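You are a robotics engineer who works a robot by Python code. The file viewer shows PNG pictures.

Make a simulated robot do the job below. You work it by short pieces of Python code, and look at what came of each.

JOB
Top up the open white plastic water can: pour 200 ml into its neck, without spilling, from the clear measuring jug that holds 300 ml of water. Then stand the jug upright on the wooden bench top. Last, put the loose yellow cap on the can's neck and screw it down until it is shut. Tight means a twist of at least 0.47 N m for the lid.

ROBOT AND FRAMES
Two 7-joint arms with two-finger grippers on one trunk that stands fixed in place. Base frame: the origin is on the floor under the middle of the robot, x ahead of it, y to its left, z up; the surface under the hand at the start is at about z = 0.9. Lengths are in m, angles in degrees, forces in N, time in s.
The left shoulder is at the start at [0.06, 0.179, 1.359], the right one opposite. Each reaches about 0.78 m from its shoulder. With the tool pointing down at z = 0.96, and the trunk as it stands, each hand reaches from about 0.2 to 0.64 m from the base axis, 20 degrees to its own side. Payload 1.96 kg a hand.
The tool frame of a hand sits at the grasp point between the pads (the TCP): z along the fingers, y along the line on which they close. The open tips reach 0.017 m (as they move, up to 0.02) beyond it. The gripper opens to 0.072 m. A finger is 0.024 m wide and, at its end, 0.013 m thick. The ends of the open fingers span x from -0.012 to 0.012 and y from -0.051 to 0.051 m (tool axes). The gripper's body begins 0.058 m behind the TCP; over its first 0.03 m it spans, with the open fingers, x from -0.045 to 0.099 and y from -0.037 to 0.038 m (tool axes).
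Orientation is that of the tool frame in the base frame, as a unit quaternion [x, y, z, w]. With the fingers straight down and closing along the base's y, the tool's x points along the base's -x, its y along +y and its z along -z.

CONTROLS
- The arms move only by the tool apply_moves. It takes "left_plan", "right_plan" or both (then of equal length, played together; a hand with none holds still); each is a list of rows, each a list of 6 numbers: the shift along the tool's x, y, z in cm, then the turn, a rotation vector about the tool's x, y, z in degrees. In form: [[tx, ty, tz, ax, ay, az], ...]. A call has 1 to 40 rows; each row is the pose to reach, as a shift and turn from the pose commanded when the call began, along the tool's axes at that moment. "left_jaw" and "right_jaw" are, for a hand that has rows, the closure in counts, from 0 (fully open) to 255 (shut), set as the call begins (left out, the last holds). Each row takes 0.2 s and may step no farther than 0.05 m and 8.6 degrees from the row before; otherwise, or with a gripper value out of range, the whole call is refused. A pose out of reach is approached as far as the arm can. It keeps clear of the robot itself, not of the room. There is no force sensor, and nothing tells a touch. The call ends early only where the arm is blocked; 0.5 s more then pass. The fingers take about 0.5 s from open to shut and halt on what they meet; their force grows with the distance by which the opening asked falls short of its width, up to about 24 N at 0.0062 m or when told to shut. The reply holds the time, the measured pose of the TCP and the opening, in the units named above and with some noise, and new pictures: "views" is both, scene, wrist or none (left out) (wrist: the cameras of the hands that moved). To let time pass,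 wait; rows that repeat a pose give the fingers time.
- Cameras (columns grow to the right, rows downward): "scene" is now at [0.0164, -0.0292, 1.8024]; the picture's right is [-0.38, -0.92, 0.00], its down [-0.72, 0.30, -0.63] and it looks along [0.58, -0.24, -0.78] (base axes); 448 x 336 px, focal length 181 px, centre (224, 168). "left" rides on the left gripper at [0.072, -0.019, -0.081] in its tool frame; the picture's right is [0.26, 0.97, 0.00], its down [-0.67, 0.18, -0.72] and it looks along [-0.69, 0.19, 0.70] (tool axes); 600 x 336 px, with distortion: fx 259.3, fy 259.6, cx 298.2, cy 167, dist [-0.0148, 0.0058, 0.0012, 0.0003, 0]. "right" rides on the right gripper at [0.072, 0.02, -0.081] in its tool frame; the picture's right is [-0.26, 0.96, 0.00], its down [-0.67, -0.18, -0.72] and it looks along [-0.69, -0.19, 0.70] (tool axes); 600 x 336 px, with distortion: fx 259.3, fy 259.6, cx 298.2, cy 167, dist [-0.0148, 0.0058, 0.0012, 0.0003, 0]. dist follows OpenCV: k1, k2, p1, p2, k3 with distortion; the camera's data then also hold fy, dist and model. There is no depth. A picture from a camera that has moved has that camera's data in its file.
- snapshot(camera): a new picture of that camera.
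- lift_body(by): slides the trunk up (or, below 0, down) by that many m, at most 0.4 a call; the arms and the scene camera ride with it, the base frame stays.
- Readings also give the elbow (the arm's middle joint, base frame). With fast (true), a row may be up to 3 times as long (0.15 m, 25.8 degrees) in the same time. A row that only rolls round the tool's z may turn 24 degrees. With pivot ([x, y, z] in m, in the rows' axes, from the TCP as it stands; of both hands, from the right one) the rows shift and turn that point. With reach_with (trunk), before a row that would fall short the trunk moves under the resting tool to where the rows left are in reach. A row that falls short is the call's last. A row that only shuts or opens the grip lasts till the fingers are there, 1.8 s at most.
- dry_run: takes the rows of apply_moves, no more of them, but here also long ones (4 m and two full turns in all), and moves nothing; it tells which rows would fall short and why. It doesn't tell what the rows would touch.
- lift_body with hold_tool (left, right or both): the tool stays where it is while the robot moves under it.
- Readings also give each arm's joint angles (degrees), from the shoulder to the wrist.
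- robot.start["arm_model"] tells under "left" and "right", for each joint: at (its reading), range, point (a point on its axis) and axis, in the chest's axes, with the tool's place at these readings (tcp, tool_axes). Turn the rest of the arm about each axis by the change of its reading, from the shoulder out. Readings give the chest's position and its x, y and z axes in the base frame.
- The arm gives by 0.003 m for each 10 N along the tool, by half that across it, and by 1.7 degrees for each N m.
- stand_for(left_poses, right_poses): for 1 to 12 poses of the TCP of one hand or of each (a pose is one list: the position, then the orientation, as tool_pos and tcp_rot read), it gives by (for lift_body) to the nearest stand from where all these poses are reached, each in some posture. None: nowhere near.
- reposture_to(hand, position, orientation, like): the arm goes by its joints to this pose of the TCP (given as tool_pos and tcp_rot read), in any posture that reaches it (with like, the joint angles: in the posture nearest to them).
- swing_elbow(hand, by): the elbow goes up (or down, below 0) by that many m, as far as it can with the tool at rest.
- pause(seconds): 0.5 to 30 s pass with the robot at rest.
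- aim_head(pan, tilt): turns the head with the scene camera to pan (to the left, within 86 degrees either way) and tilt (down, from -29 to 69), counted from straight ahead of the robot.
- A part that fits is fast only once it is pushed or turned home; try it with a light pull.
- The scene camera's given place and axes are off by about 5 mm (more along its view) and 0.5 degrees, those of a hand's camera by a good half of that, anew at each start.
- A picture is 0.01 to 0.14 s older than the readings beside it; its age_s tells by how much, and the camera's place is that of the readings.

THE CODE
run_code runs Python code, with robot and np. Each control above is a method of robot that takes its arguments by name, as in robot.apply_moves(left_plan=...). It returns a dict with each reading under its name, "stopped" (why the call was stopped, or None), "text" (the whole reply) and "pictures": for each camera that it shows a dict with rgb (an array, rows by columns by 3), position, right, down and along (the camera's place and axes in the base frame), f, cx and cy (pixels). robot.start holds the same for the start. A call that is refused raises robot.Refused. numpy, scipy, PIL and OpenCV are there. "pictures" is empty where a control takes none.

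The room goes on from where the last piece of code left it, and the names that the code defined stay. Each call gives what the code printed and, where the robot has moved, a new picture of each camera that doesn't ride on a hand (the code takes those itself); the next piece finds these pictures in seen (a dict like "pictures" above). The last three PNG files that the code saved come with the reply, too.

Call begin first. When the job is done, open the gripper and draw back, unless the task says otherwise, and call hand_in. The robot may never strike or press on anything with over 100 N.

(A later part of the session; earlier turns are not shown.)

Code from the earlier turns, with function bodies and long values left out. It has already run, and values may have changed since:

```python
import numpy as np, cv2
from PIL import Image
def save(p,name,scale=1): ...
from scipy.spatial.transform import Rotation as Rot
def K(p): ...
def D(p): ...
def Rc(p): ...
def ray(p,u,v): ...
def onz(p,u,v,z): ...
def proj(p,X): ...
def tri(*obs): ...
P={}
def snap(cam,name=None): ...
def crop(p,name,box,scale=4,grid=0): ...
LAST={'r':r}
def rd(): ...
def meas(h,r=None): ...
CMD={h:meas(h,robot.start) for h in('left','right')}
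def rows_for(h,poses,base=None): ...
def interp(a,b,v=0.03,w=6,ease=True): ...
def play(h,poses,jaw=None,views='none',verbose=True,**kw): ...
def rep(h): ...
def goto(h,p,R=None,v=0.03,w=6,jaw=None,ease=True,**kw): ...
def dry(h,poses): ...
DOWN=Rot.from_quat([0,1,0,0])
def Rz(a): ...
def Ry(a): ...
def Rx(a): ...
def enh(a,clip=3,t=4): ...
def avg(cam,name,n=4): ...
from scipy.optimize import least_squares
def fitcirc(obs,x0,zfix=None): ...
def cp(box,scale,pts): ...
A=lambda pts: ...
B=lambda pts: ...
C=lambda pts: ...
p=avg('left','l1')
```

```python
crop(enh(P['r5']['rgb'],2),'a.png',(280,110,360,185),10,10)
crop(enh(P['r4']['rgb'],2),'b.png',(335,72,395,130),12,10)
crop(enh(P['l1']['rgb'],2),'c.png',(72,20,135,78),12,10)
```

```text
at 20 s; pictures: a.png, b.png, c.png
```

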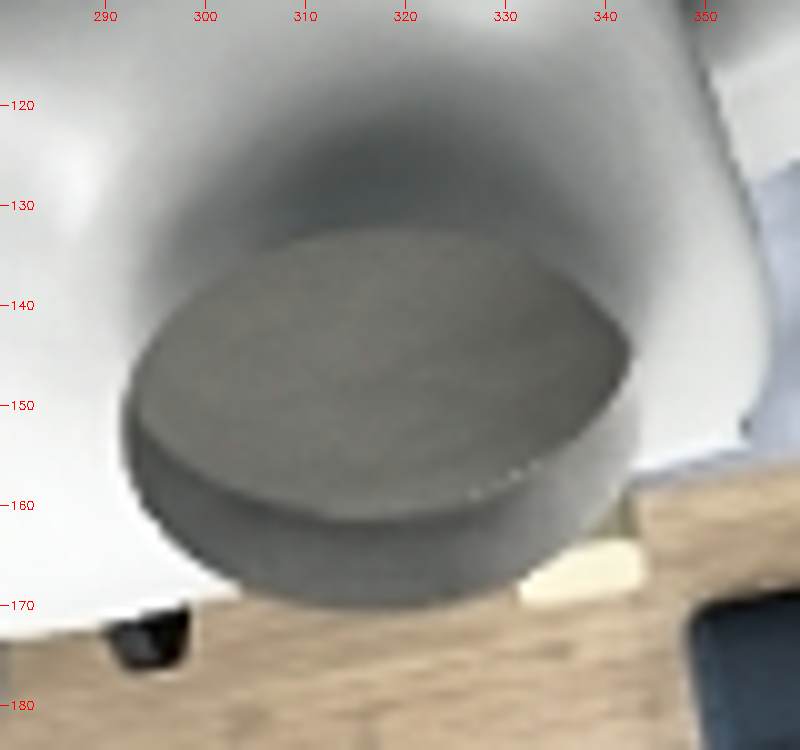

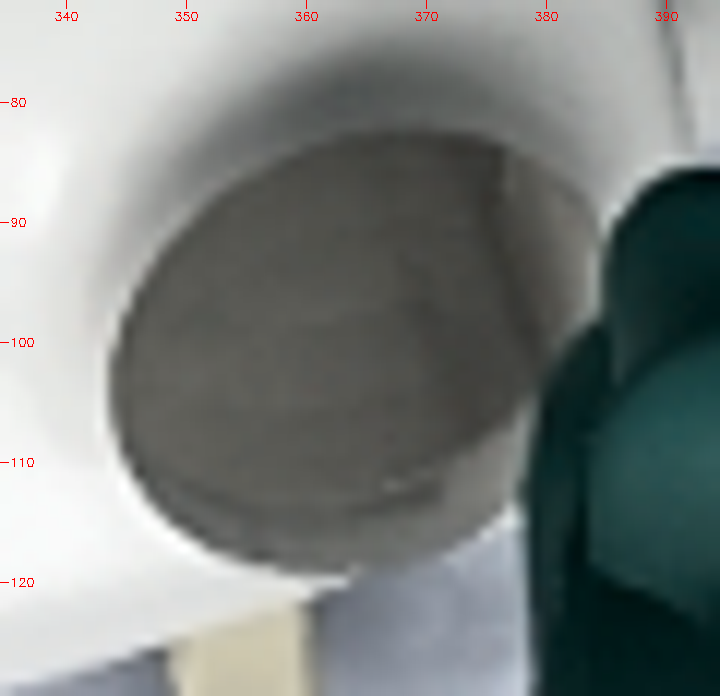

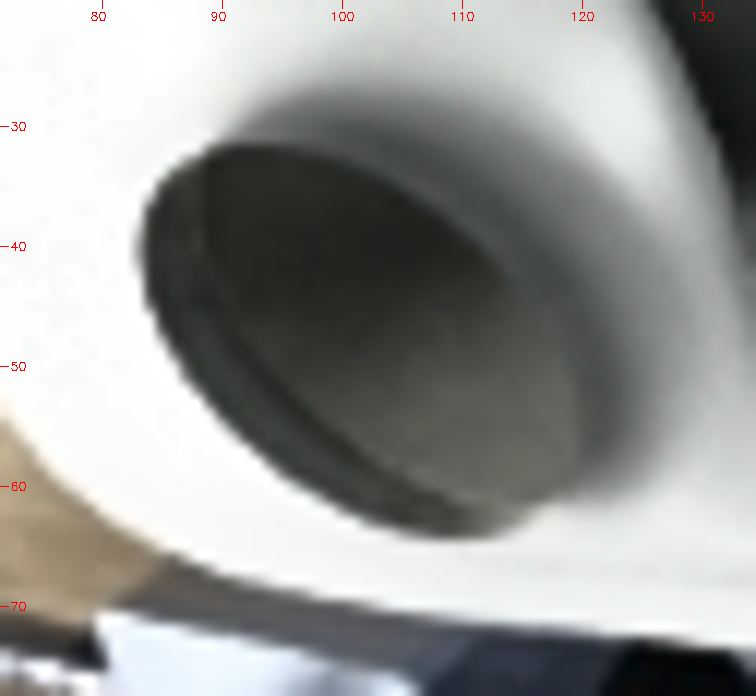

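```python
n5=cp((280,110),10,[(122,430),(145,350),(250,258),(400,226),(540,258),(620,325),(640,410),(600,515),(520,578),(370,612),(230,580),(150,515)])
n4=cp((335,72),12,[(108,380),(145,270),(250,172),(410,129),(530,152),(592,210),(500,520),(400,567),(320,575),(200,545),(135,480)])
nl=cp((72,20),12,[(140,250),(160,185),(245,143),(380,175),(500,258),(570,365),(582,430),(520,522),(455,540),(320,505),(200,395)])
print(fitcirc([(P['r5'],n5),(P['r4'],n4),(P['l1'],nl)],[.61,.04,1.15,.02]))
print(fitcirc([(P['r5'],n5),(P['r4'],n4)],[.61,.04,1.15,.02]))
print(fitcirc([(P['r5'],n5),(P['l1'],nl)],[.61,.04,1.15,.02]))
# ortho views
def ortho(p,z,xr,yr,res=0.0005,name=None,step=0.02):
    xs=np.arange(xr[1],xr[0],-res); ys=np.arange(yr[1],yr[0],-res)
    Y,X=np.meshgrid(ys,xs); uv=proj(p,np.c_[X.ravel(),Y.ravel(),np.full(X.size,z)]).reshape(X.shape+(2,)).astype('float32')
    im=cv2.remap(np.asarray(p['rgb']).astype('uint8'),uv[...,0],uv[...,1],cv2.INTER_CUBIC)
    im=np.ascontiguousarray(enh(im,2))
    for x in np.arange(np.ceil(xr[0]/step)*step,xr[1],step):
        r_=int((xr[1]-x)/res); cv2.line(im,(0,r_),(10,r_),(255,0,0),1); cv2.putText(im,'%.2f'%x,(12,r_+4),0,.35,(255,0,0),1)
    for y in np.arange(np.ceil(yr[0]/step)*step,yr[1],step):
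        c=int((yr[1]-y)/res); cv2.line(im,(c,0),(c,10),(255,0,0),1); cv2.putText(im,'%.2f'%y,(c-14,22),0,.35,(255,0,0),1)
    if name: Image.fromarray(im).save(name)
    return im
ims=[ortho(P[k],1.12,(.5,.72),(-.08,.18)) for k in('r4','r5','l1')]
Image.fromarray(np.hstack(ims)).save('a.png')
ims=[ortho(P[k],0.9,(.46,.85),(-.48,.35),0.0008) for k in('r6',)]
Image.fromarray(np.hstack(ims)).save('b.png')
```

```text
(array([0.6034, 0.046 , 1.1597, 0.0206]), array([-0. , -0.8, -1.5, -1.9, -1.5, -0.9, -0.7,  0.4,  1.2,  1.6,  1.2,
        0.8,  0.5,  0.6,  0.5,  0.1,  0.2, -0.3, -0.5, -0.2, -0.3,  0. ,
        0.1, -0.7,  0.6,  2.2,  3.2,  3.7,  2.8,  1.7, -1.3, -2.3, -2.9,
       -2.9]))
(array([0.6016, 0.0458, 1.1627, 0.0202]), array([-0.6, -0.7, -0.6, -0.4, -0.1,  0.3, -0.2,  0.2,  0.5,  0.3, -0.1,
       -0.3,  0.8,  1. ,  0.9,  0.4,  0.4, -0.2, -0.6, -0.3, -0.3,  0.1,
        0.3]))
(array([0.6032, 0.0462, 1.1601, 0.0205]), array([ 0.3, -0.4, -1.2, -1.7, -1.5, -1. , -1. ,  0.1,  1. ,  1.4,  1.2,
        0.9, -0.7,  0.6,  2.3,  3.3,  3.7,  2.9,  1.8, -1.3, -2.3, -2.9,
       -2.9]))
at 20 s; pictures: a.png, b.png
```

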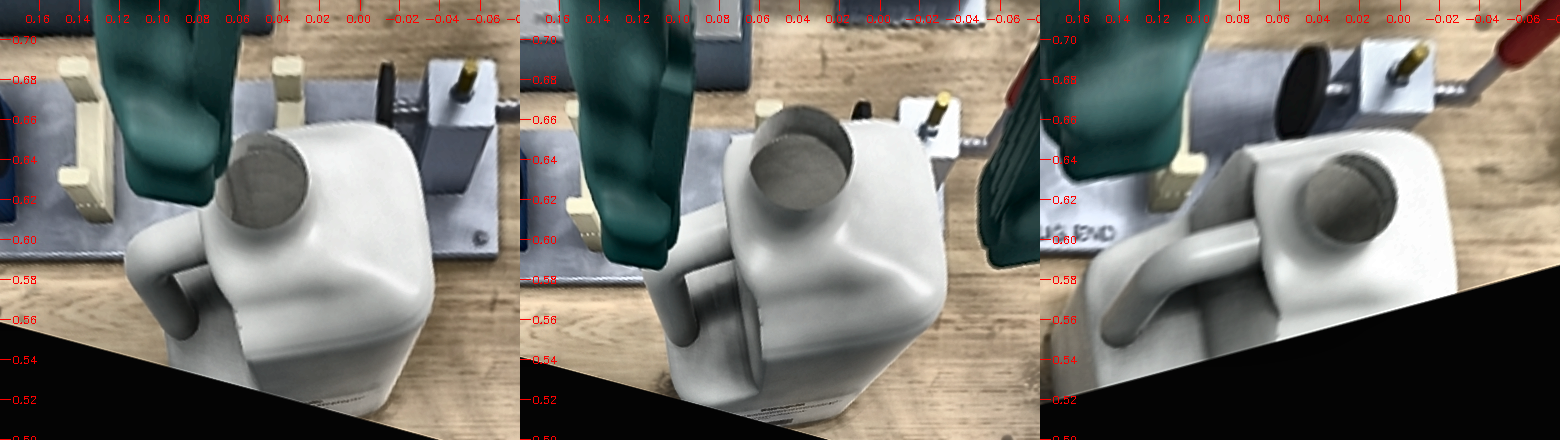

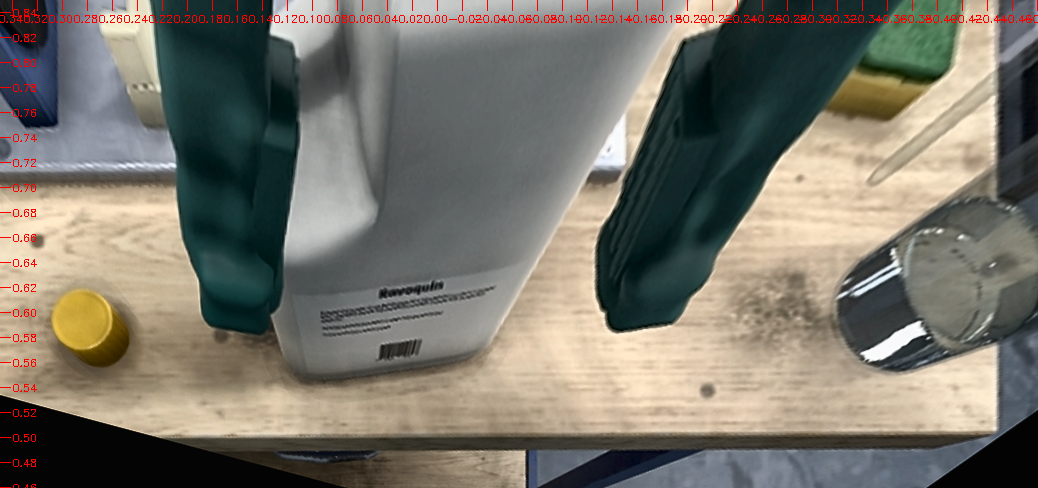

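```python
import time
AM=robot.start['arm_model']
def fk(h,q,cz=None,pts=False):
    m=AM[h]; T=np.eye(4); js=[]
    for i in range(7):
        a=np.array(m['axis'][i]);a/=np.linalg.norm(a); p=np.array(m['point'][i])
        js.append(T[:3,:3]@p+T[:3,3])
        R=Rot.from_rotvec(a*np.radians(q[i]-m['at'][i])).as_matrix(); Ti=np.eye(4);Ti[:3,:3]=R;Ti[:3,3]=p-R@p; T=T@Ti
    c=np.array([0.0037,0.0003,LAST['r']['chest position'][2] if cz is None else cz]); Rc_=np.array(robot.start['chest axes']).T
    pos=c+Rc_@(T[:3,:3]@np.array(m['tcp'])+T[:3,3]); R=Rot.from_matrix(Rc_@T[:3,:3]@np.array(m['tool_axes']).T)
    if pts: return pos,R,[c+Rc_@j for j in js]
    return pos,R
def ik(h,p,R,q0,cz=None,wq=0.002):
    rg=np.array(AM[h]['range']); q0=np.clip(q0,rg[:,0]+.5,rg[:,1]-.5)
    def res(q):
        a,b=fk(h,q,cz); return np.r_[(a-p)*1000,(b*R.inv()).as_rotvec(degrees=True)*3,(q-q0)*wq]
    s=least_squares(res,q0,bounds=(rg[:,0],rg[:,1]),max_nfev=60); return s.x,np.linalg.norm(s.fun[:6])
print(fk('right',rd()['right_joint angles'])[0],meas('right')[0])
def frame(z,x):
    z=np.array(z,float);z/=np.linalg.norm(z);x=np.array(x,float);x-=z*(x@z);x/=np.linalg.norm(x); return Rot.from_matrix(np.array([x,np.cross(z,x),z]).T)
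def dirv(az,el=0): 
    a,e=np.radians(az),np.radians(el); return np.array([np.cos(a)*np.cos(e),np.sin(a)*np.cos(e),np.sin(e)])
rng=np.random.default_rng(0)
def allik(h,p,R,cz=None,n=10):
    rg=np.array(AM[h]['range']); out=[]
    for i in range(n):
        q,e=ik(h,np.array(p),R,rng.uniform(rg[:,0],rg[:,1]),cz)
        if e<1: out.append(q); print(np.round(q),'elbow',np.round(fk(h,q,cz,True)[2][3],2))
    return out
for pitch in(15,35):
    print('pitch',pitch); allik('right',[0.67,-0.305,1.0],frame(dirv(-52.5,-pitch),[0,0,1]),1.28)
```

```text
[0.4545 0.0488 1.1399] [0.4566 0.0502 1.1391]
pitch 15
[-29. 100. -56.  55. 138. -31. 131.] elbow [ 0.3  -0.08  1.21]
[  -3.   86.   -2.   55. -106.   55.  -39.] elbow [ 0.33 -0.16  1.27]
[-23.  94. -43.  55. -63.  36. -41.] elbow [ 0.32 -0.09  1.24]
[  -3.   86.   -2.   55. -106.   55.  -39.] elbow [ 0.33 -0.16  1.27]
[-32. 107. -70.  55. 164. -27. 119.] elbow [ 0.29 -0.07  1.19]
pitch 35
[-23.  87. -46.  58. -19.  23. -84.] elbow [ 0.32 -0.1   1.27]
[ 32. 120. 104.  58.   2. -75.  86.] elbow [ 0.28 -0.28  1.15]
[  6.  78.  10.  58. -95.  45. -59.] elbow [ 0.33 -0.2   1.3 ]
[ 17.  82.  31.  58.  67. -55. 118.] elbow [ 0.33 -0.24  1.29]
[-26.  92. -55.  58.   2.  22. -97.] elbow [ 0.31 -0.08  1.25]
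[-20.  85. -39.  58. 146. -24. 104.] elbow [ 0.32 -0.11  1.28]
[-21.  85. -41.  58. -31.  24. -78.] elbow [ 0.32 -0.1   1.28]
at 20 s; pictures: none, as the robot has not moved
```

```python
CAM={'left':dict(p=np.array([0.072,-0.019,-0.081]),R=None),'right':dict(p=np.array([0.072,0.02,-0.081]),R=None)}
for h,k in(('left','l1'),('right','r6')):
    pp,RR=meas(h); CAM[h]['R']=RR.inv()*Rot.from_matrix(Rc(P[k])); CAM[h]['p']=RR.inv().apply(P[k]['position']-pp); print(CAM[h]['p'],CAM[h]['R'].as_matrix().T)
def campose(h,c,target,down=(0,0,1)):
    # tool pose that puts the camera at c, looking at target; picture's down along 'down'
    z=np.array(target,float)-c; z/=np.linalg.norm(z); y=np.array(down,float); y-=z*(y@z); y/=np.linalg.norm(y)
    Rw=Rot.from_matrix(np.array([np.cross(y,z),y,z]).T); Rt=Rw*CAM[h]['R'].inv()
    return np.array(c)-Rt.apply(CAM[h]['p']),Rt
v1=campose('right',np.array([0.44,-0.15,1.0]),[0.615,-0.349,1.02]); print(v1[0],v1[1].as_matrix().T)
v2=campose('right',np.array([0.36,-0.36,0.97]),[0.6,-0.362,1.01]); print(v2[0],v2[1].as_matrix().T)
dry('right',[([0.45,-0.2,1.15],DOWN),v1,v2])
```

```text
[ 0.0736 -0.0203 -0.0796] [[ 0.2643  0.9644 -0.0012]
 [-0.6748  0.184  -0.7147]
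 [-0.6891  0.1897  0.6994]]
[ 0.0731  0.0187 -0.0806] [[-0.2617  0.9651 -0.0007]
 [-0.6717 -0.1827 -0.7179]
 [-0.693  -0.1875  0.6961]]
[ 0.5137 -0.2322  1.0029] [[-0.6195  0.3081 -0.722 ]
 [ 0.6104  0.7674 -0.1963]
 [ 0.4936 -0.5623 -0.6635]]
[ 0.4697 -0.3599  0.9828] [[-0.5753 -0.257  -0.7765]
 [-0.1468  0.9664 -0.211 ]
 [ 0.8046 -0.0074 -0.5937]]
every row is in reach
at 20 s; pictures: scene
```

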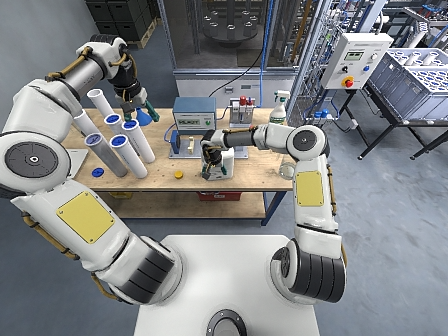

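```python
goto('right',[0.45,-0.2,1.15],DOWN,jaw=255)
v1=campose('right',np.array([0.46,-0.16,1.01]),[0.66,-0.30,1.05]); print(v1[0])
goto('right',*v1)
p=avg('right','r7'); Image.fromarray(enh(p['rgb'],2)).resize((1500,840),Image.BICUBIC).save('a.png')
```

```text
right t 23.5 pos [ 0.4496 -0.2004  1.1496] err mm [-0.4 -0.4 -0.4] rot err [-0.23  0.11  0.  ] w 0.0 q [54.7, 56.1, 63.7, 111.0, 117.3, -57.2, -140.0] elb [0.2198, -0.3568, 1.4971] chest z 1.3564
[ 0.5505 -0.222   1.0225]
right t 27.0 pos [ 0.5486 -0.2228  1.0225] err mm [-1.9 -0.8 -0. ] rot err [-0.02  0.17  0.08] w 0.0 q [25.3, 76.1, 33.6, 100.5, 36.8, -63.8, -52.2] elb [0.3122, -0.2728, 1.3925] chest z 1.3565
at 27 s; pictures: scene, a.png
```

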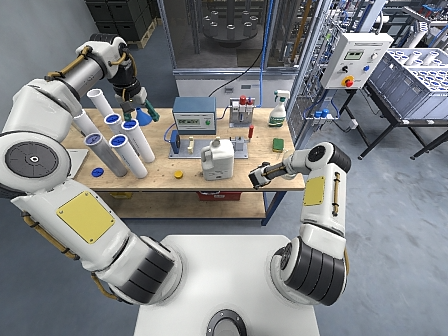

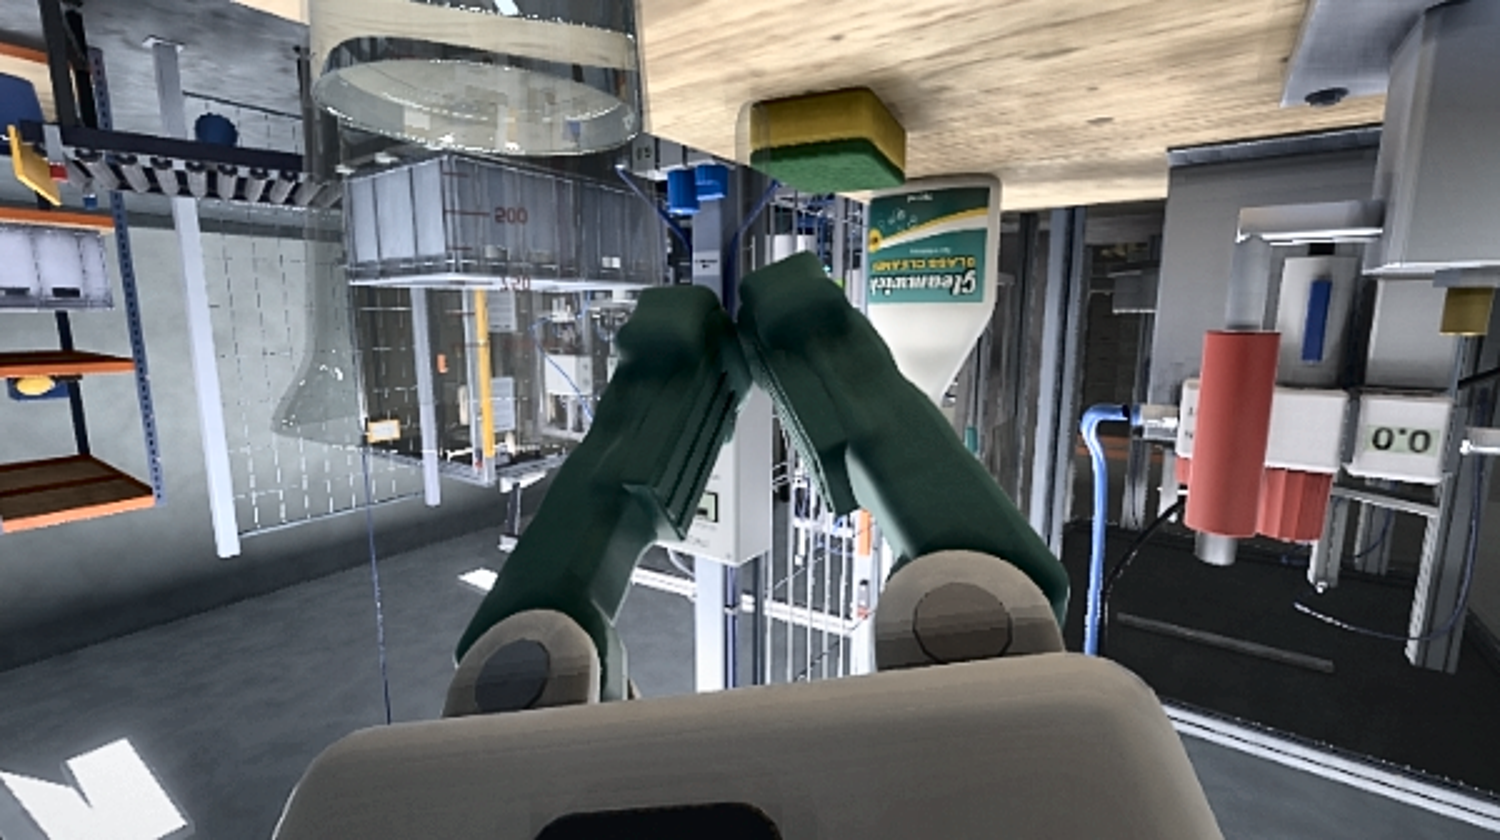

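```python
def plane_view(p,O,ex,ey,xr,yr,res,step,clip=2,fmt='%.3f'):
    # image: columns along ex, rows along -ey
    xs=np.arange(xr[0],xr[1],res); ys=np.arange(yr[1],yr[0],-res)
    X,Y=np.meshgrid(xs,ys); pts=np.array(O)+X.reshape(-1,1)*np.array(ex)+Y.reshape(-1,1)*np.array(ey)
    uv=proj(p,pts).reshape(X.shape+(2,)).astype('float32')
    im=cv2.remap(np.asarray(p['rgb']).astype('uint8'),uv[...,0],uv[...,1],cv2.INTER_CUBIC)
    im=np.ascontiguousarray(enh(im,clip) if clip else im)
    for x in np.arange(np.ceil(xr[0]/step)*step,xr[1],step):
        c=int((x-xr[0])/res); cv2.line(im,(c,0),(c,10),(255,0,0),1); cv2.putText(im,fmt%x,(c-16,22),0,.35,(255,0,0),1)
        for y in np.arange(np.ceil(yr[0]/step)*step,yr[1],step):
            cv2.circle(im,(c,int((yr[1]-y)/res)),1,(255,0,0),-1)
    for y in np.arange(np.ceil(yr[0]/step)*step,yr[1],step):
        r_=int((yr[1]-y)/res); cv2.line(im,(0,r_),(10,r_),(255,0,0),1); cv2.putText(im,fmt%y,(12,r_+4),0,.35,(255,0,0),1)
    return im
def toolview(p,h,x=0.012):
    pp,RR=meas(h);M=RR.as_matrix()
    return plane_view(p,pp+M[:,0]*x,M[:,1],M[:,2],(-.06,.06),(-.07,.03),0.00025,0.01,4)
ims=[toolview(P['r7'],'right')]
play('right',[CMD['right']]*3,jaw=190); ims.append(toolview(avg('right','t1'),'right'))
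play('right',[CMD['right']]*3,jaw=0); ims.append(toolview(avg('right','r8'),'right'))
Image.fromarray(np.hstack(ims)).save('a.png')
Image.fromarray(enh(P['r8']['rgb'],2)).resize((1500,840),Image.BICUBIC).save('b.png')
```

```text
right t 28.2 pos [ 0.5488 -0.2223  1.0226] err mm [-1.7 -0.3  0.1] rot err [-0.12  0.19  0.03] w 0.018 q [25.2, 76.1, 33.6, 100.4, 36.9, -63.8, -52.4] elb [0.3122, -0.2728, 1.3925] chest z 1.3565
right t 29.8 pos [ 0.5486 -0.2222  1.0229] err mm [-1.9 -0.2  0.4] rot err [-0.08 -0.08  0.1 ] w 0.0718 q [25.2, 76.1, 33.5, 100.4, 36.7, -63.9, -52.1] elb [0.3155, -0.2792, 1.3971] chest z 1.3565
at 30 s; pictures: scene, a.png, b.png
```

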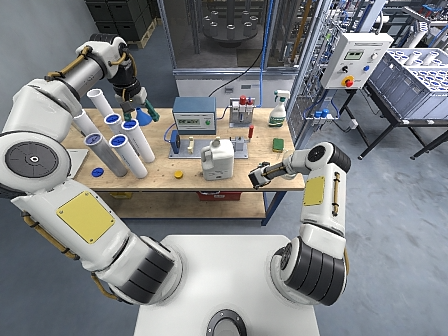

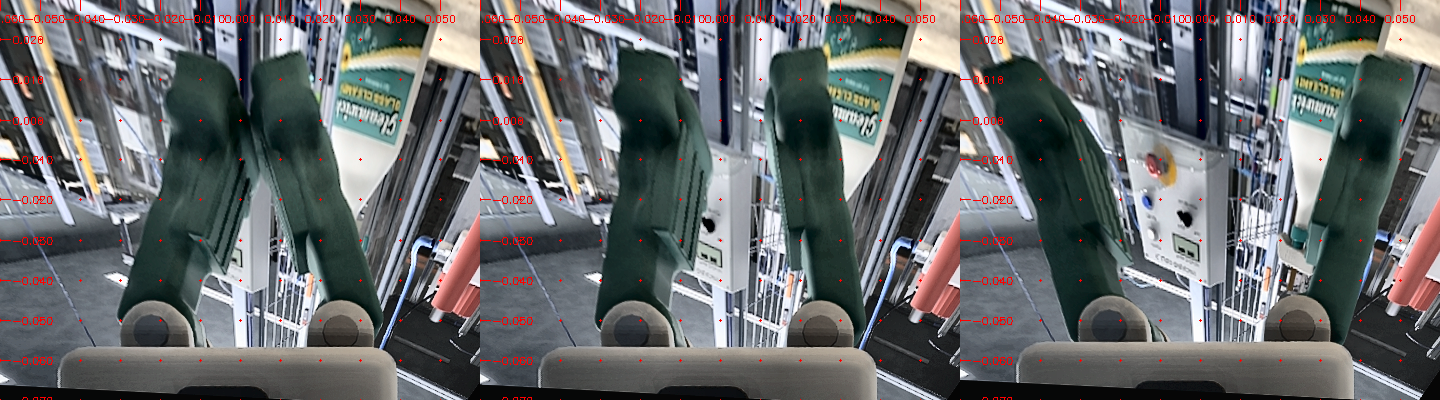

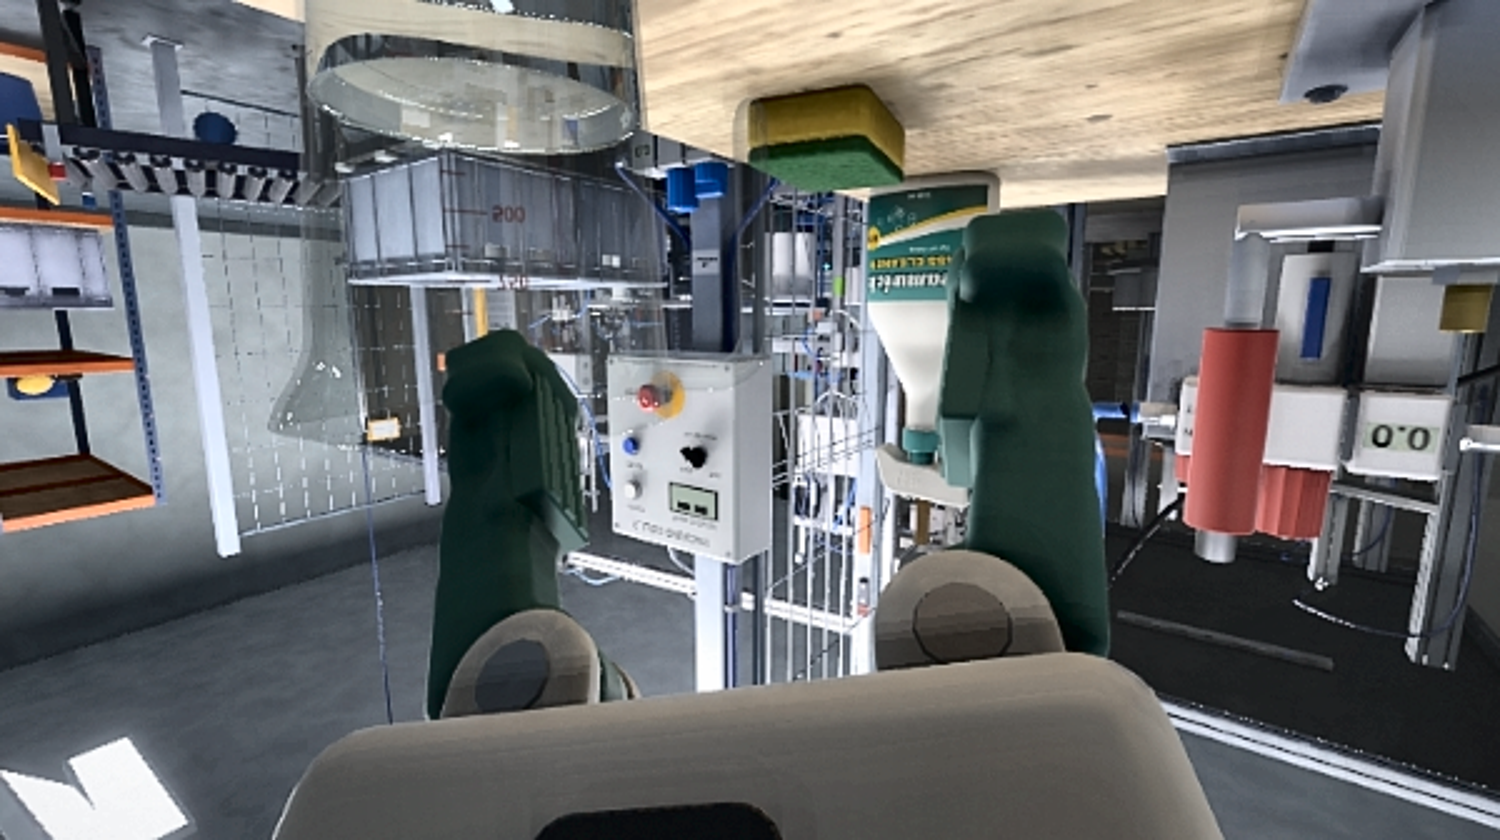

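```python
JC=np.array([0.598,-0.362,0.]); JA=37.5
def jugview(k,res=0.0003,clip=4):
    return plane_view(P[k],JC,-dirv(JA),[0,0,1],(-.115,.09),(0.89,1.07),res,0.02,clip,'%.2f')
Image.fromarray(np.hstack([jugview('r8'),jugview('r4')])).save('a.png')
Image.fromarray(np.hstack([jugview('r3'),jugview('r5')])).save('b.png')
```

```text
at 30 s; pictures: a.png, b.png
```

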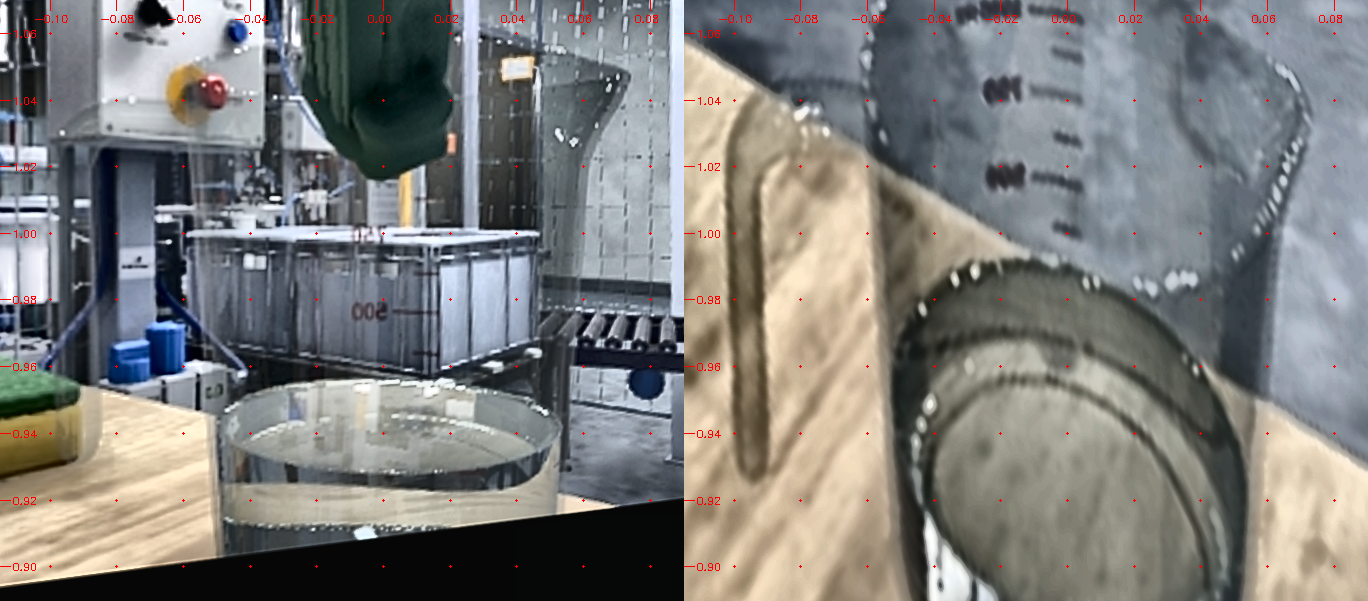

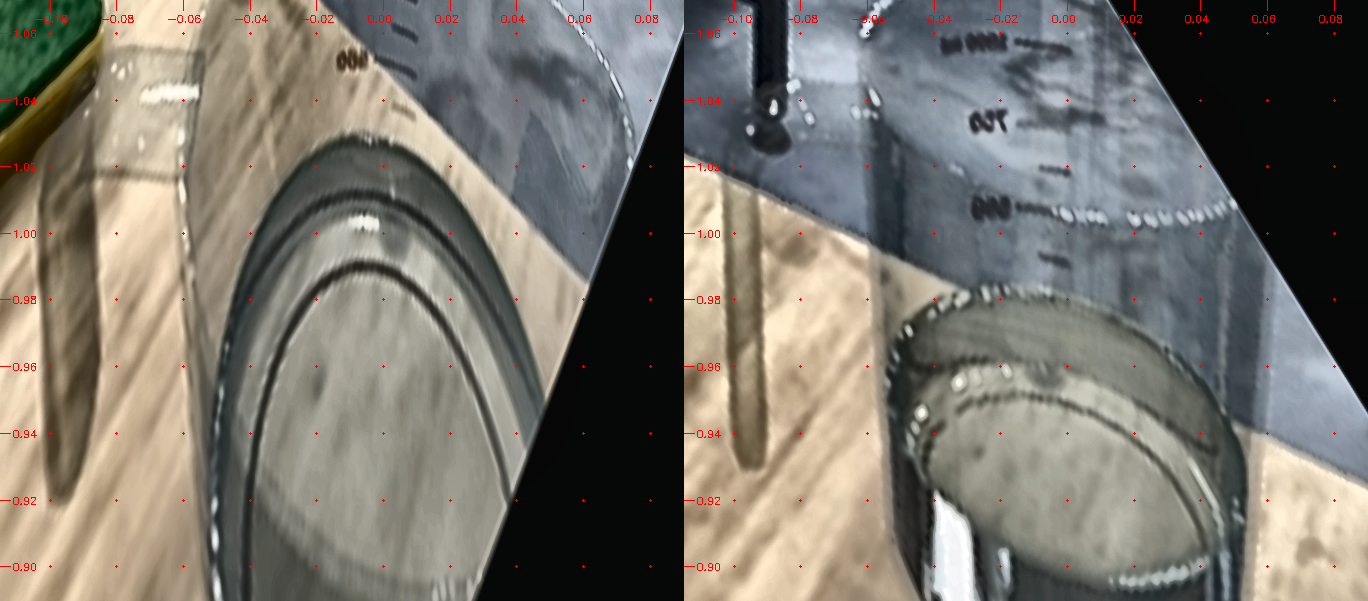

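```python
c=np.array([0.42,-0.22,0.99]); v=campose('right',c,c+dirv(-38,14)); print(v[0])
goto('right',*v)
c=np.array([0.41,-0.235,0.942]); v=campose('right',c,c+dirv(-34,14)); print(v[0])
goto('right',*v)
p=avg('right','r9',6); Image.fromarray(enh(p['rgb'],2)).resize((1500,840),Image.BICUBIC).save('a.png')
Image.fromarray(plane_view(p,JC,dirv(-124),[0,0,1],(-.07,.07),(0.89,1.0),0.00012,0.01,3,'%.2f')).save('b.png')
```

```text
[ 0.506  -0.2858  1.0114]
right t 31.0 pos [ 0.5043 -0.2872  1.0112] err mm [-1.7 -1.4 -0.2] rot err [-0.03  0.04 -0.01] w 0.0718 q [31.9, 75.5, 27.4, 108.3, 26.1, -69.2, -42.1] elb [0.2969, -0.3062, 1.3941] chest z 1.3543
[ 0.5004 -0.2947  0.9634]
right t 32.1 pos [ 0.5    -0.2955  0.9641] err mm [-0.4 -0.8  0.7] rot err [-0.24 -0.01  0.03] w 0.0718 q [31.6, 83.5, 23.2, 101.7, 17.5, -67.5, -39.7] elb [0.2995, -0.3105, 1.3539] chest z 1.3547
at 32 s; pictures: scene, a.png, b.png
```

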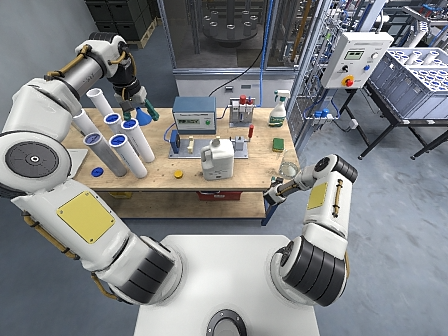

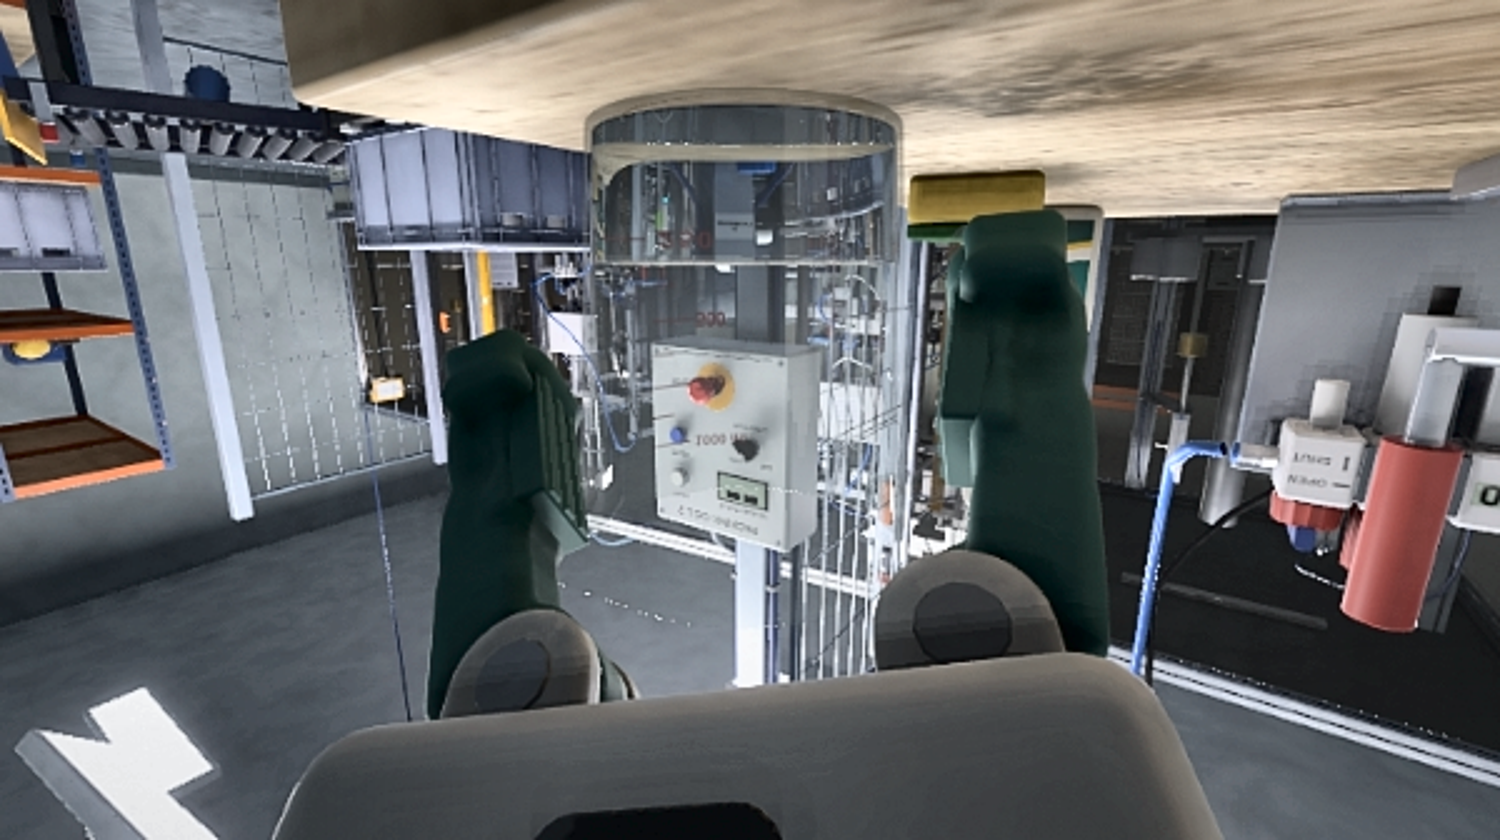

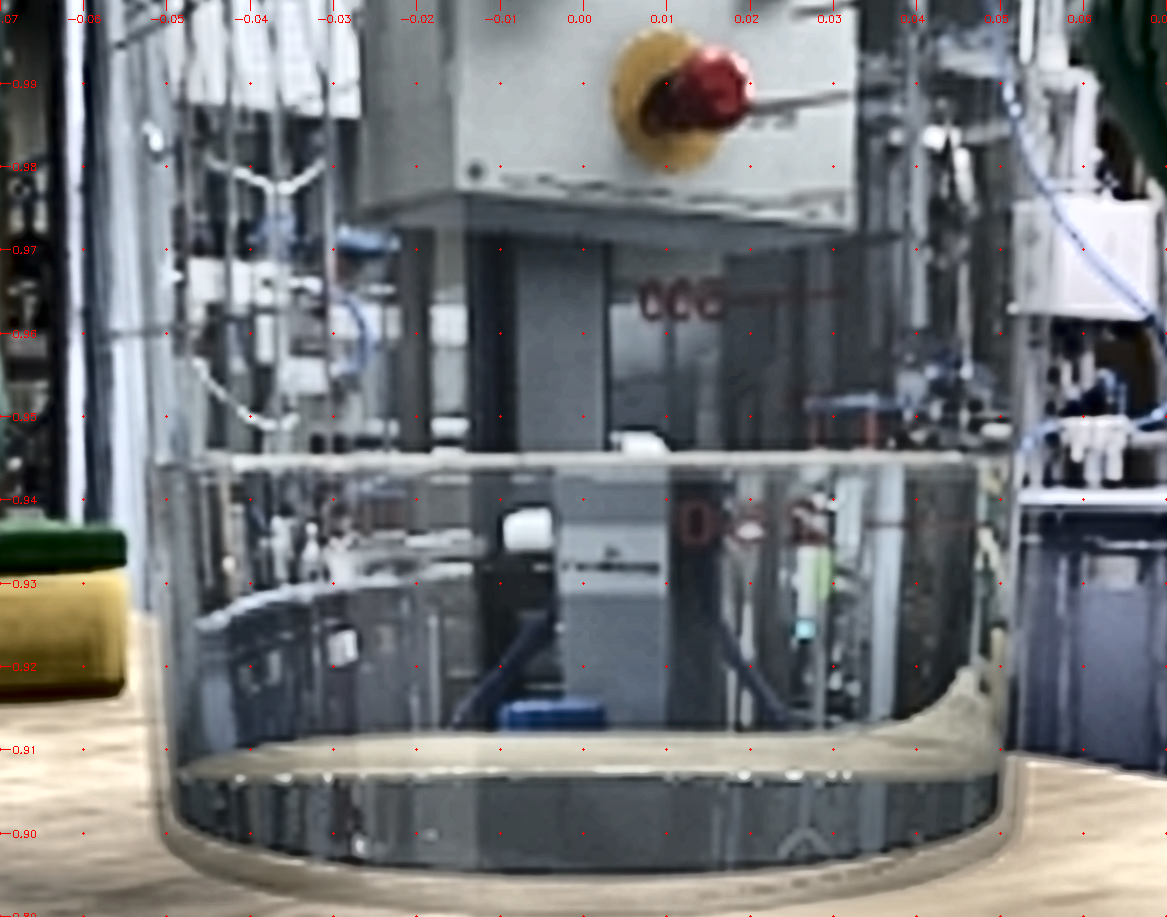

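```python
# jug model, z from inner bottom
def jug_r(z,phi):
    r=0.0492+ (0.0575-0.0492)*z/0.141
    sp=0.016*np.clip((z-0.100)/0.041,0,1)**1.5*np.clip(1-np.abs(phi)/np.radians(32),0,1)
    return r+sp
g=np.mgrid[-0.06:0.076:0.001,-0.06:0.06:0.001,0.00025:0.141:0.0005].reshape(3,-1).T
g=g[np.hypot(g[:,0],g[:,1])<jug_r(g[:,2],np.arctan2(g[:,1],g[:,0]))]; dv=0.0005
print('total',len(g)*dv,[ (z,round((g[:,2]<z).sum()*dv)) for z in (0.013,0.0135,0.038,0.039)])
def keepV(th):
    t=np.radians(th); hh=g[:,2]*np.cos(t)-g[:,0]*np.sin(t); return (hh<0.141*np.cos(t)-0.0735*np.sin(t)).sum()*dv
print([(th,round(keepV(th))) for th in range(50,76,2)])
HB=JC+0.0955*dirv(JA); HB[2]=0.995; print(HB)
RG=frame(dirv(JA-90),[0,0,1])
NECK=np.array([0.602,0.046,1.161])
LIP_T=np.array([0.051,0.169,0.0])
def pourpose(lip,saz,th):
    R=frame(dirv(saz+90),[0,0,1])*Rot.from_euler('z',th,degrees=True); return np.array(lip)-R.apply(LIP_T),R
for cz in(1.25,1.18):
    q=np.array([-10,85,-20,58,-90,45,-59.]); print('cz',cz)
    for nm,(p_,R_) in [('pre',(HB-0.05*dirv(JA-90),RG)),('grasp',(HB,RG)),('lift',(HB+[0,0,.1],RG)),('mid',([0.55,-0.2,1.15],frame(dirv(10),[0,0,1]))),('mid2',([0.45,-0.1,1.18],frame(dirv(50),[0,0,1]))),('p0',pourpose(NECK+[-.07,0,.05],-10,0)),('p45',pourpose(NECK+[-.01,0,.02],-10,45)),('p70',pourpose(NECK+[-.006,0,.012],-10,70))]:
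        q,e=ik('right',np.array(p_),R_,q,cz); js=fk('right',q,cz,True)[2]; print(nm,np.round(p_,3),np.round(q),round(e,1),'elbow',np.round(js[3],2),'wrist',np.round(js[5],2))
print('tube',tri((P['l1'],422,124),(P['s1'],118,140)),tri((P['l1'],482,145),(P['s1'],93.5,139)))
```

```text
total 1272.191 [(0.013, 100), (0.0135, 104), (0.038, 302), (0.039, 311)]
[(50, 454), (52, 404), (54, 355), (56, 308), (58, 264), (60, 223), (62, 184), (64, 149), (66, 117), (68, 88), (70, 63), (72, 41), (74, 24)]
[ 0.6738 -0.3039  0.995 ]
cz 1.25
pre [ 0.643 -0.264  0.995] [-29.  92. -36.  61. -80.  55. -27.] 0.0 elbow [ 0.31 -0.07  1.21] wrist [ 0.53 -0.12  0.99]
grasp [ 0.674 -0.304  0.995] [-20.  97. -37.  48. -80.  53. -32.] 0.0 elbow [ 0.32 -0.11  1.19] wrist [ 0.56 -0.15  0.99]
lift [ 0.674 -0.304  1.095] [-25.  78. -38.  68. -86.  48. -31.] 0.0 elbow [ 0.31 -0.08  1.28] wrist [ 0.56 -0.15  1.09]
mid [ 0.55 -0.2   1.15] [ -72.  154.  -89.  127. -148.   55.  131.] 0.0 elbow [ 0.13 -0.08  1.01] wrist [ 0.36 -0.23  1.15]
mid2 [ 0.45 -0.1   1.18] [-129.  155.  -43.  142. -120.   55.  123.] 62.1 elbow [ 0.02 -0.09  1.  ] wrist [ 0.29 -0.18  1.13]
p0 [0.366 0.075 1.16 ] [-129.  155.  -70.  131. -121.   55.  119.] 87.2 elbow [ 0.02 -0.08  1.  ] wrist [ 0.31 -0.04  1.13]
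p45 [0.439 0.073 1.264] [ -90.  155. -108.  127. -123.   55.  172.] 93.6 elbow [ 0.09 -0.06  1.01] wrist [ 0.35 -0.05  1.19]
p70 [0.492 0.064 1.314] [ -44.  154. -147.  107.  -94.   55.  172.] 115.9 elbow [ 0.18 -0.09  1.02] wrist [ 0.44 -0.07  1.19]
cz 1.18
pre [ 0.643 -0.264  0.995] [-30.  78. -33.  74. -88.  55. -26.] 0.0 elbow [ 0.3  -0.06  1.21] wrist [ 0.53 -0.12  0.99]
grasp [ 0.674 -0.304  0.995] [-22.  82. -34.  64. -88.  51. -30.] 0.0 elbow [ 0.32 -0.09  1.19] wrist [ 0.56 -0.15  0.99]
lift [ 0.674 -0.304  1.095] [-26.  66. -37.  75. -90.  47. -35.] 0.0 elbow [ 0.3  -0.08  1.26] wrist [ 0.56 -0.15  1.09]
mid [ 0.55 -0.2   1.15] [ -58.  155. -109.  130. -157.   55.  143.] 14.7 elbow [ 0.15 -0.09  0.94] wrist [ 0.37 -0.22  1.13]
mid2 [ 0.45 -0.1   1.18] [-115.  155.  -62.  147. -129.   55.  131.] 78.9 elbow [ 0.05 -0.08  0.93] wrist [ 0.29 -0.17  1.11]
p0 [0.366 0.075 1.16 ] [-129.  155.  -75.  140. -127.   55.  128.] 84.0 elbow [ 0.02 -0.08  0.93] wrist [ 0.28 -0.05  1.1 ]
p45 [0.439 0.073 1.264] [ -50.  155. -147.  120. -109.   55.  172.] 95.0 elbow [ 0.17 -0.08  0.95] wrist [ 0.39 -0.06  1.17]
p70 [0.492 0.064 1.314] [ -44.  143. -147.  104.  -97.   55.  172.] 135.2 elbow [ 0.21 -0.06  0.98] wrist [ 0.46 -0.05  1.17]
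tube (array([0.5554, 0.451 , 1.2316]), [0.0015, 0.0015]) (array([0.5787, 0.5757, 1.2102]), [0.004, 0.004])
at 32 s; pictures: none, as the robot has not moved
```

```python
def track(h,q,a,b,cz,wq=0.02):
    rg=np.array(AM[h]['range']);mid=rg.mean(1); em=0
    for p_,R_ in interp(a,b,0.03,8,False):
        q,e=ik(h,p_,R_,q+0.02*(mid-q),cz,wq); em=max(em,e)
    return q,em
for cz0,cz1 in((1.10,1.33),(1.05,1.30)):
    q,e=ik('right',HB,RG,np.array([-10,70,-20,58,-90,45,-59.]),cz0); print('grasp',np.round(q),e,np.round(fk('right',q,cz0,True)[2][3],2))
    q2,e=ik('right',HB-0.05*dirv(JA-90),RG,q,cz0); print('pre',np.round(q2),e,np.round(fk('right',q2,cz0,True)[2][3],2))
    a=(HB+[0,0,cz1-cz0],RG)
    for nm,b in [('mid',([0.62,-0.2,1.24],frame(dirv(0),[0,0,1]))),('mid2',([0.50,-0.05,1.24],frame(dirv(50),[0,0,1]))),('p20',pourpose(NECK+[-.03,0,.08],-15,20)),('p45',pourpose(NECK+[-.01,0,.02],-15,45)),('p70',pourpose(NECK+[-.006,0,.012],-15,70))]:
        q,e=track('right',q,a,b,cz1); a=(np.array(b[0]),b[1]); js=fk('right',q,cz1,True)[2]; print(nm,np.round(b[0],3),np.round(q),round(e,1),'elbow',np.round(js[3],2),'wrist',np.round(js[5],2))
```

```text
grasp [-22.  67. -31.  73. -95.  51. -34.] 0.0024928858859071435 [ 0.31 -0.1   1.18]
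pre [-30.  63. -31.  83. -94.  55. -31.] 2.598020946832954e-05 [ 0.29 -0.07  1.2 ]
mid [ 0.62 -0.2   1.24] [ -59.   98.  -79.  113. -163.   55.   81.] 0.1 elbow [0.23 0.03 1.29] wrist [ 0.43 -0.2   1.24]
mid2 [ 0.5  -0.05  1.24] [-104.  155.  -73.  129. -128.   55.  120.] 51.3 elbow [ 0.07 -0.07  1.08] wrist [ 0.35 -0.14  1.21]
p20 [0.402 0.092 1.251] [-129.  155.  -71.  132. -126.   55.  141.] 61.8 elbow [ 0.02 -0.08  1.08] wrist [ 0.31 -0.05  1.21]
p45 [0.442 0.086 1.264] [-114.  155.  -83.  127. -127.   55.  166.] 70.0 elbow [ 0.05 -0.06  1.08] wrist [ 0.33 -0.05  1.22]
p70 [0.494 0.073 1.314] [ -44.  155. -147.  101.  -99.   55.  172.] 91.8 elbow [ 0.17 -0.09  1.1 ] wrist [ 0.46 -0.06  1.23]
grasp [-23.  60. -31.  76. -95.  50. -38.] 0.0020090081323856836 [ 0.3  -0.1   1.16]
pre [-29.  55. -30.  86. -95.  55. -36.] 2.624267466595603e-05 [ 0.28 -0.08  1.18]
mid [ 0.62 -0.2   1.24] [ -60.  120.  -94.  114. -164.   51.  108.] 5.1 elbow [0.21 0.01 1.17] wrist [ 0.43 -0.2   1.23]
mid2 [ 0.5  -0.05  1.24] [ -98.  155.  -81.  131. -131.   55.  124.] 56.0 elbow [ 0.08 -0.07  1.05] wrist [ 0.35 -0.14  1.2 ]
p20 [0.402 0.092 1.251] [-129.  155.  -73.  136. -129.   55.  145.] 65.4 elbow [ 0.02 -0.08  1.05] wrist [ 0.3  -0.05  1.2 ]
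p45 [0.442 0.086 1.264] [-106.  155.  -92.  128. -129.   55.  171.] 73.6 elbow [ 0.06 -0.06  1.06] wrist [ 0.34 -0.04  1.21]
p70 [0.494 0.073 1.314] [ -44.  155. -147.  104.  -98.   55.  172.] 96.3 elbow [ 0.17 -0.09  1.07] wrist [ 0.45 -0.06  1.22]
at 32 s; pictures: none, as the robot has not moved
```

```python
for cz0,cz1 in((1.10,1.33),(1.15,1.33),(1.15,1.40)):
    q,e=ik('right',HB,RG,np.array([30,105,90,58,0,-75,90.]),cz0); print('grasp',np.round(q),e,np.round(fk('right',q,cz0,True)[2][3],2))
    q2,e=ik('right',HB-0.05*dirv(JA-90),RG,q,cz0); print('pre',np.round(q2),e,np.round(fk('right',q2,cz0,True)[2][3],2))
    a=(HB+[0,0,cz1-cz0],RG)
    for nm,b in [('mid',([0.62,-0.2,1.24],frame(dirv(0),[0,0,1]))),('mid2',([0.50,-0.05,1.24],frame(dirv(50),[0,0,1]))),('p20',pourpose(NECK+[-.03,0,.08],-15,20)),('p45',pourpose(NECK+[-.01,0,.02],-15,45)),('p70',pourpose(NECK+[-.006,0,.012],-15,70))]:
        q,e=track('right',q,a,b,cz1); a=(np.array(b[0]),b[1]); js=fk('right',q,cz1,True)[2]; print(nm,np.round(b[0],3),np.round(q),round(e,1),'elbow',np.round(js[3],2),'wrist',np.round(js[5],2))
```

```text
grasp [ 38. 103.  86.  73. -11. -89.  97.] 4.820857533031717e-05 [ 0.29 -0.31  1.04]
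pre [ 38. 103.  86.  83. -12. -98.  96.] 2.0535690784737174e-05 [ 0.29 -0.31  1.04]
mid [ 0.62 -0.2   1.24] [ 66.  97.  78. 113. -18. -49. 101.] 0.0 elbow [ 0.2  -0.41  1.29] wrist [ 0.43 -0.2   1.24]
mid2 [ 0.5  -0.05  1.24] [ 75. 105.  79. 125. -27.  -2.  98.] 0.0 elbow [ 0.16 -0.42  1.25] wrist [ 0.38 -0.19  1.24]
p20 [0.402 0.092 1.251] [ 57. 103.  79. 129.  -9.   2. 102.] 0.0 elbow [ 0.23 -0.38  1.26] wrist [ 0.35 -0.09  1.25]
p45 [0.442 0.086 1.264] [ 54.  98.  82. 121.  10.   7. 113.] 0.0 elbow [ 0.25 -0.37  1.29] wrist [ 0.39 -0.1   1.26]
p70 [0.494 0.073 1.314] [ 49.  84.  84. 110.  30.  17. 132.] 0.0 elbow [ 0.26 -0.36  1.35] wrist [ 0.45 -0.11  1.31]
grasp [ 36. 107.  83.  68. -14. -87. 102.] 4.7138308369620476e-05 [ 0.29 -0.3   1.07]
pre [ 37. 108.  82.  78. -15. -96. 101.] 2.358342796923968e-05 [ 0.29 -0.3   1.06]
mid [ 0.62 -0.2   1.24] [ 65.  95.  77. 113. -18. -49. 103.] 0.0 elbow [ 0.2  -0.41  1.3 ] wrist [ 0.43 -0.2   1.24]
mid2 [ 0.5  -0.05  1.24] [ 75. 105.  79. 125. -29.  -2. 100.] 0.0 elbow [ 0.16 -0.42  1.25] wrist [ 0.38 -0.19  1.24]
p20 [0.402 0.092 1.251] [ 57. 103.  79. 129. -11.   2. 104.] 0.0 elbow [ 0.23 -0.38  1.26] wrist [ 0.35 -0.09  1.25]
p45 [0.442 0.086 1.264] [ 54.  99.  82. 121.   8.   7. 115.] 0.0 elbow [ 0.25 -0.37  1.28] wrist [ 0.39 -0.1   1.26]
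p70 [0.494 0.073 1.314] [ 50.  85.  84. 110.  28.  16. 134.] 0.0 elbow [ 0.26 -0.36  1.35] wrist [ 0.45 -0.11  1.31]
grasp [ 36. 107.  83.  68. -14. -87. 102.] 4.7138308369620476e-05 [ 0.29 -0.3   1.07]
pre [ 37. 108.  82.  78. -15. -96. 101.] 2.358342796923968e-05 [ 0.29 -0.3   1.06]
mid [ 0.62 -0.2   1.24] [ 62.  99.  68. 107. -31. -51. 113.] 0.0 elbow [ 0.21 -0.4   1.35] wrist [ 0.43 -0.2   1.24]
mid2 [ 0.5  -0.05  1.24] [ 80. 124.  73. 119. -64.   8. 117.] 0.0 elbow [ 0.13 -0.39  1.24] wrist [ 0.38 -0.19  1.24]
p20 [0.402 0.092 1.251] [ 61. 118.  71. 123. -42.   9. 119.] 0.0 elbow [ 0.2  -0.37  1.26] wrist [ 0.35 -0.09  1.25]
p45 [0.442 0.086 1.264] [ 56. 113.  76. 116. -21.  11. 129.] 0.0 elbow [ 0.23 -0.36  1.29] wrist [ 0.39 -0.1   1.26]
p70 [0.494 0.073 1.314] [ 50. 101.  82. 108.   2.  16. 145.] 0.0 elbow [ 0.26 -0.36  1.35] wrist [ 0.45 -0.11  1.31]
at 32 s; pictures: none, as the robot has not moved
```

```python
VIEW_LEVEL=(CMD['right'][0].copy(),CMD['right'][1]); Q_LEVEL=list(rd()['right_joint angles'])
goto('right',[0.48,-0.27,1.05])
goto('right',[0.50,-0.22,1.28])
PRE=HB-0.06*dirv(JA-90)
tgt=np.r_[PRE[:2],1.32]
q,e=ik('right',tgt,RG,np.array([38,103,86,73,-11,-89,97.])); print(q,e)
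r=robot.reposture_to(hand='right',position=list(map(float,tgt)),orientation=list(map(float,RG.as_quat())),like=list(map(float,q))); LAST['r']=r
CMD['right']=(tgt,RG); rep('right'); print(r['stopped'])
```

```text
right t 33.5 pos [ 0.4792 -0.272   1.049 ] err mm [-0.8 -2.  -1. ] rot err [-0.15  0.15  0.17] w 0.0718 q [34.3, 68.0, 29.3, 120.2, 24.4, -71.8, -41.9] elb [0.2843, -0.3095, 1.4287] chest z 1.3564
right t 36.4 pos [ 0.497  -0.2219  1.2804] err mm [-3.  -1.9  0.4] rot err [-0.15  0.15  0.17] w 0.0718 q [44.4, 22.4, 56.6, 131.0, 67.1, -52.3, -64.2] elb [0.1669, -0.2389, 1.6034] chest z 1.358
[  38.8983   97.6475   90.643    87.6869   -7.73   -101.2132   89.6563] 3.303489611453852e-05
right t 39.4 pos [ 0.6363 -0.2556  1.3191] err mm [-0.9  0.7 -0.9] rot err [-0.22 -0.07 -0.05] w 0.0718 q [38.6, 87.1, 81.2, 88.5, 4.8, -101.9, 98.9] elb [0.2929, -0.3201, 1.3668] chest z 1.3571
None
at 39 s; pictures: scene
```

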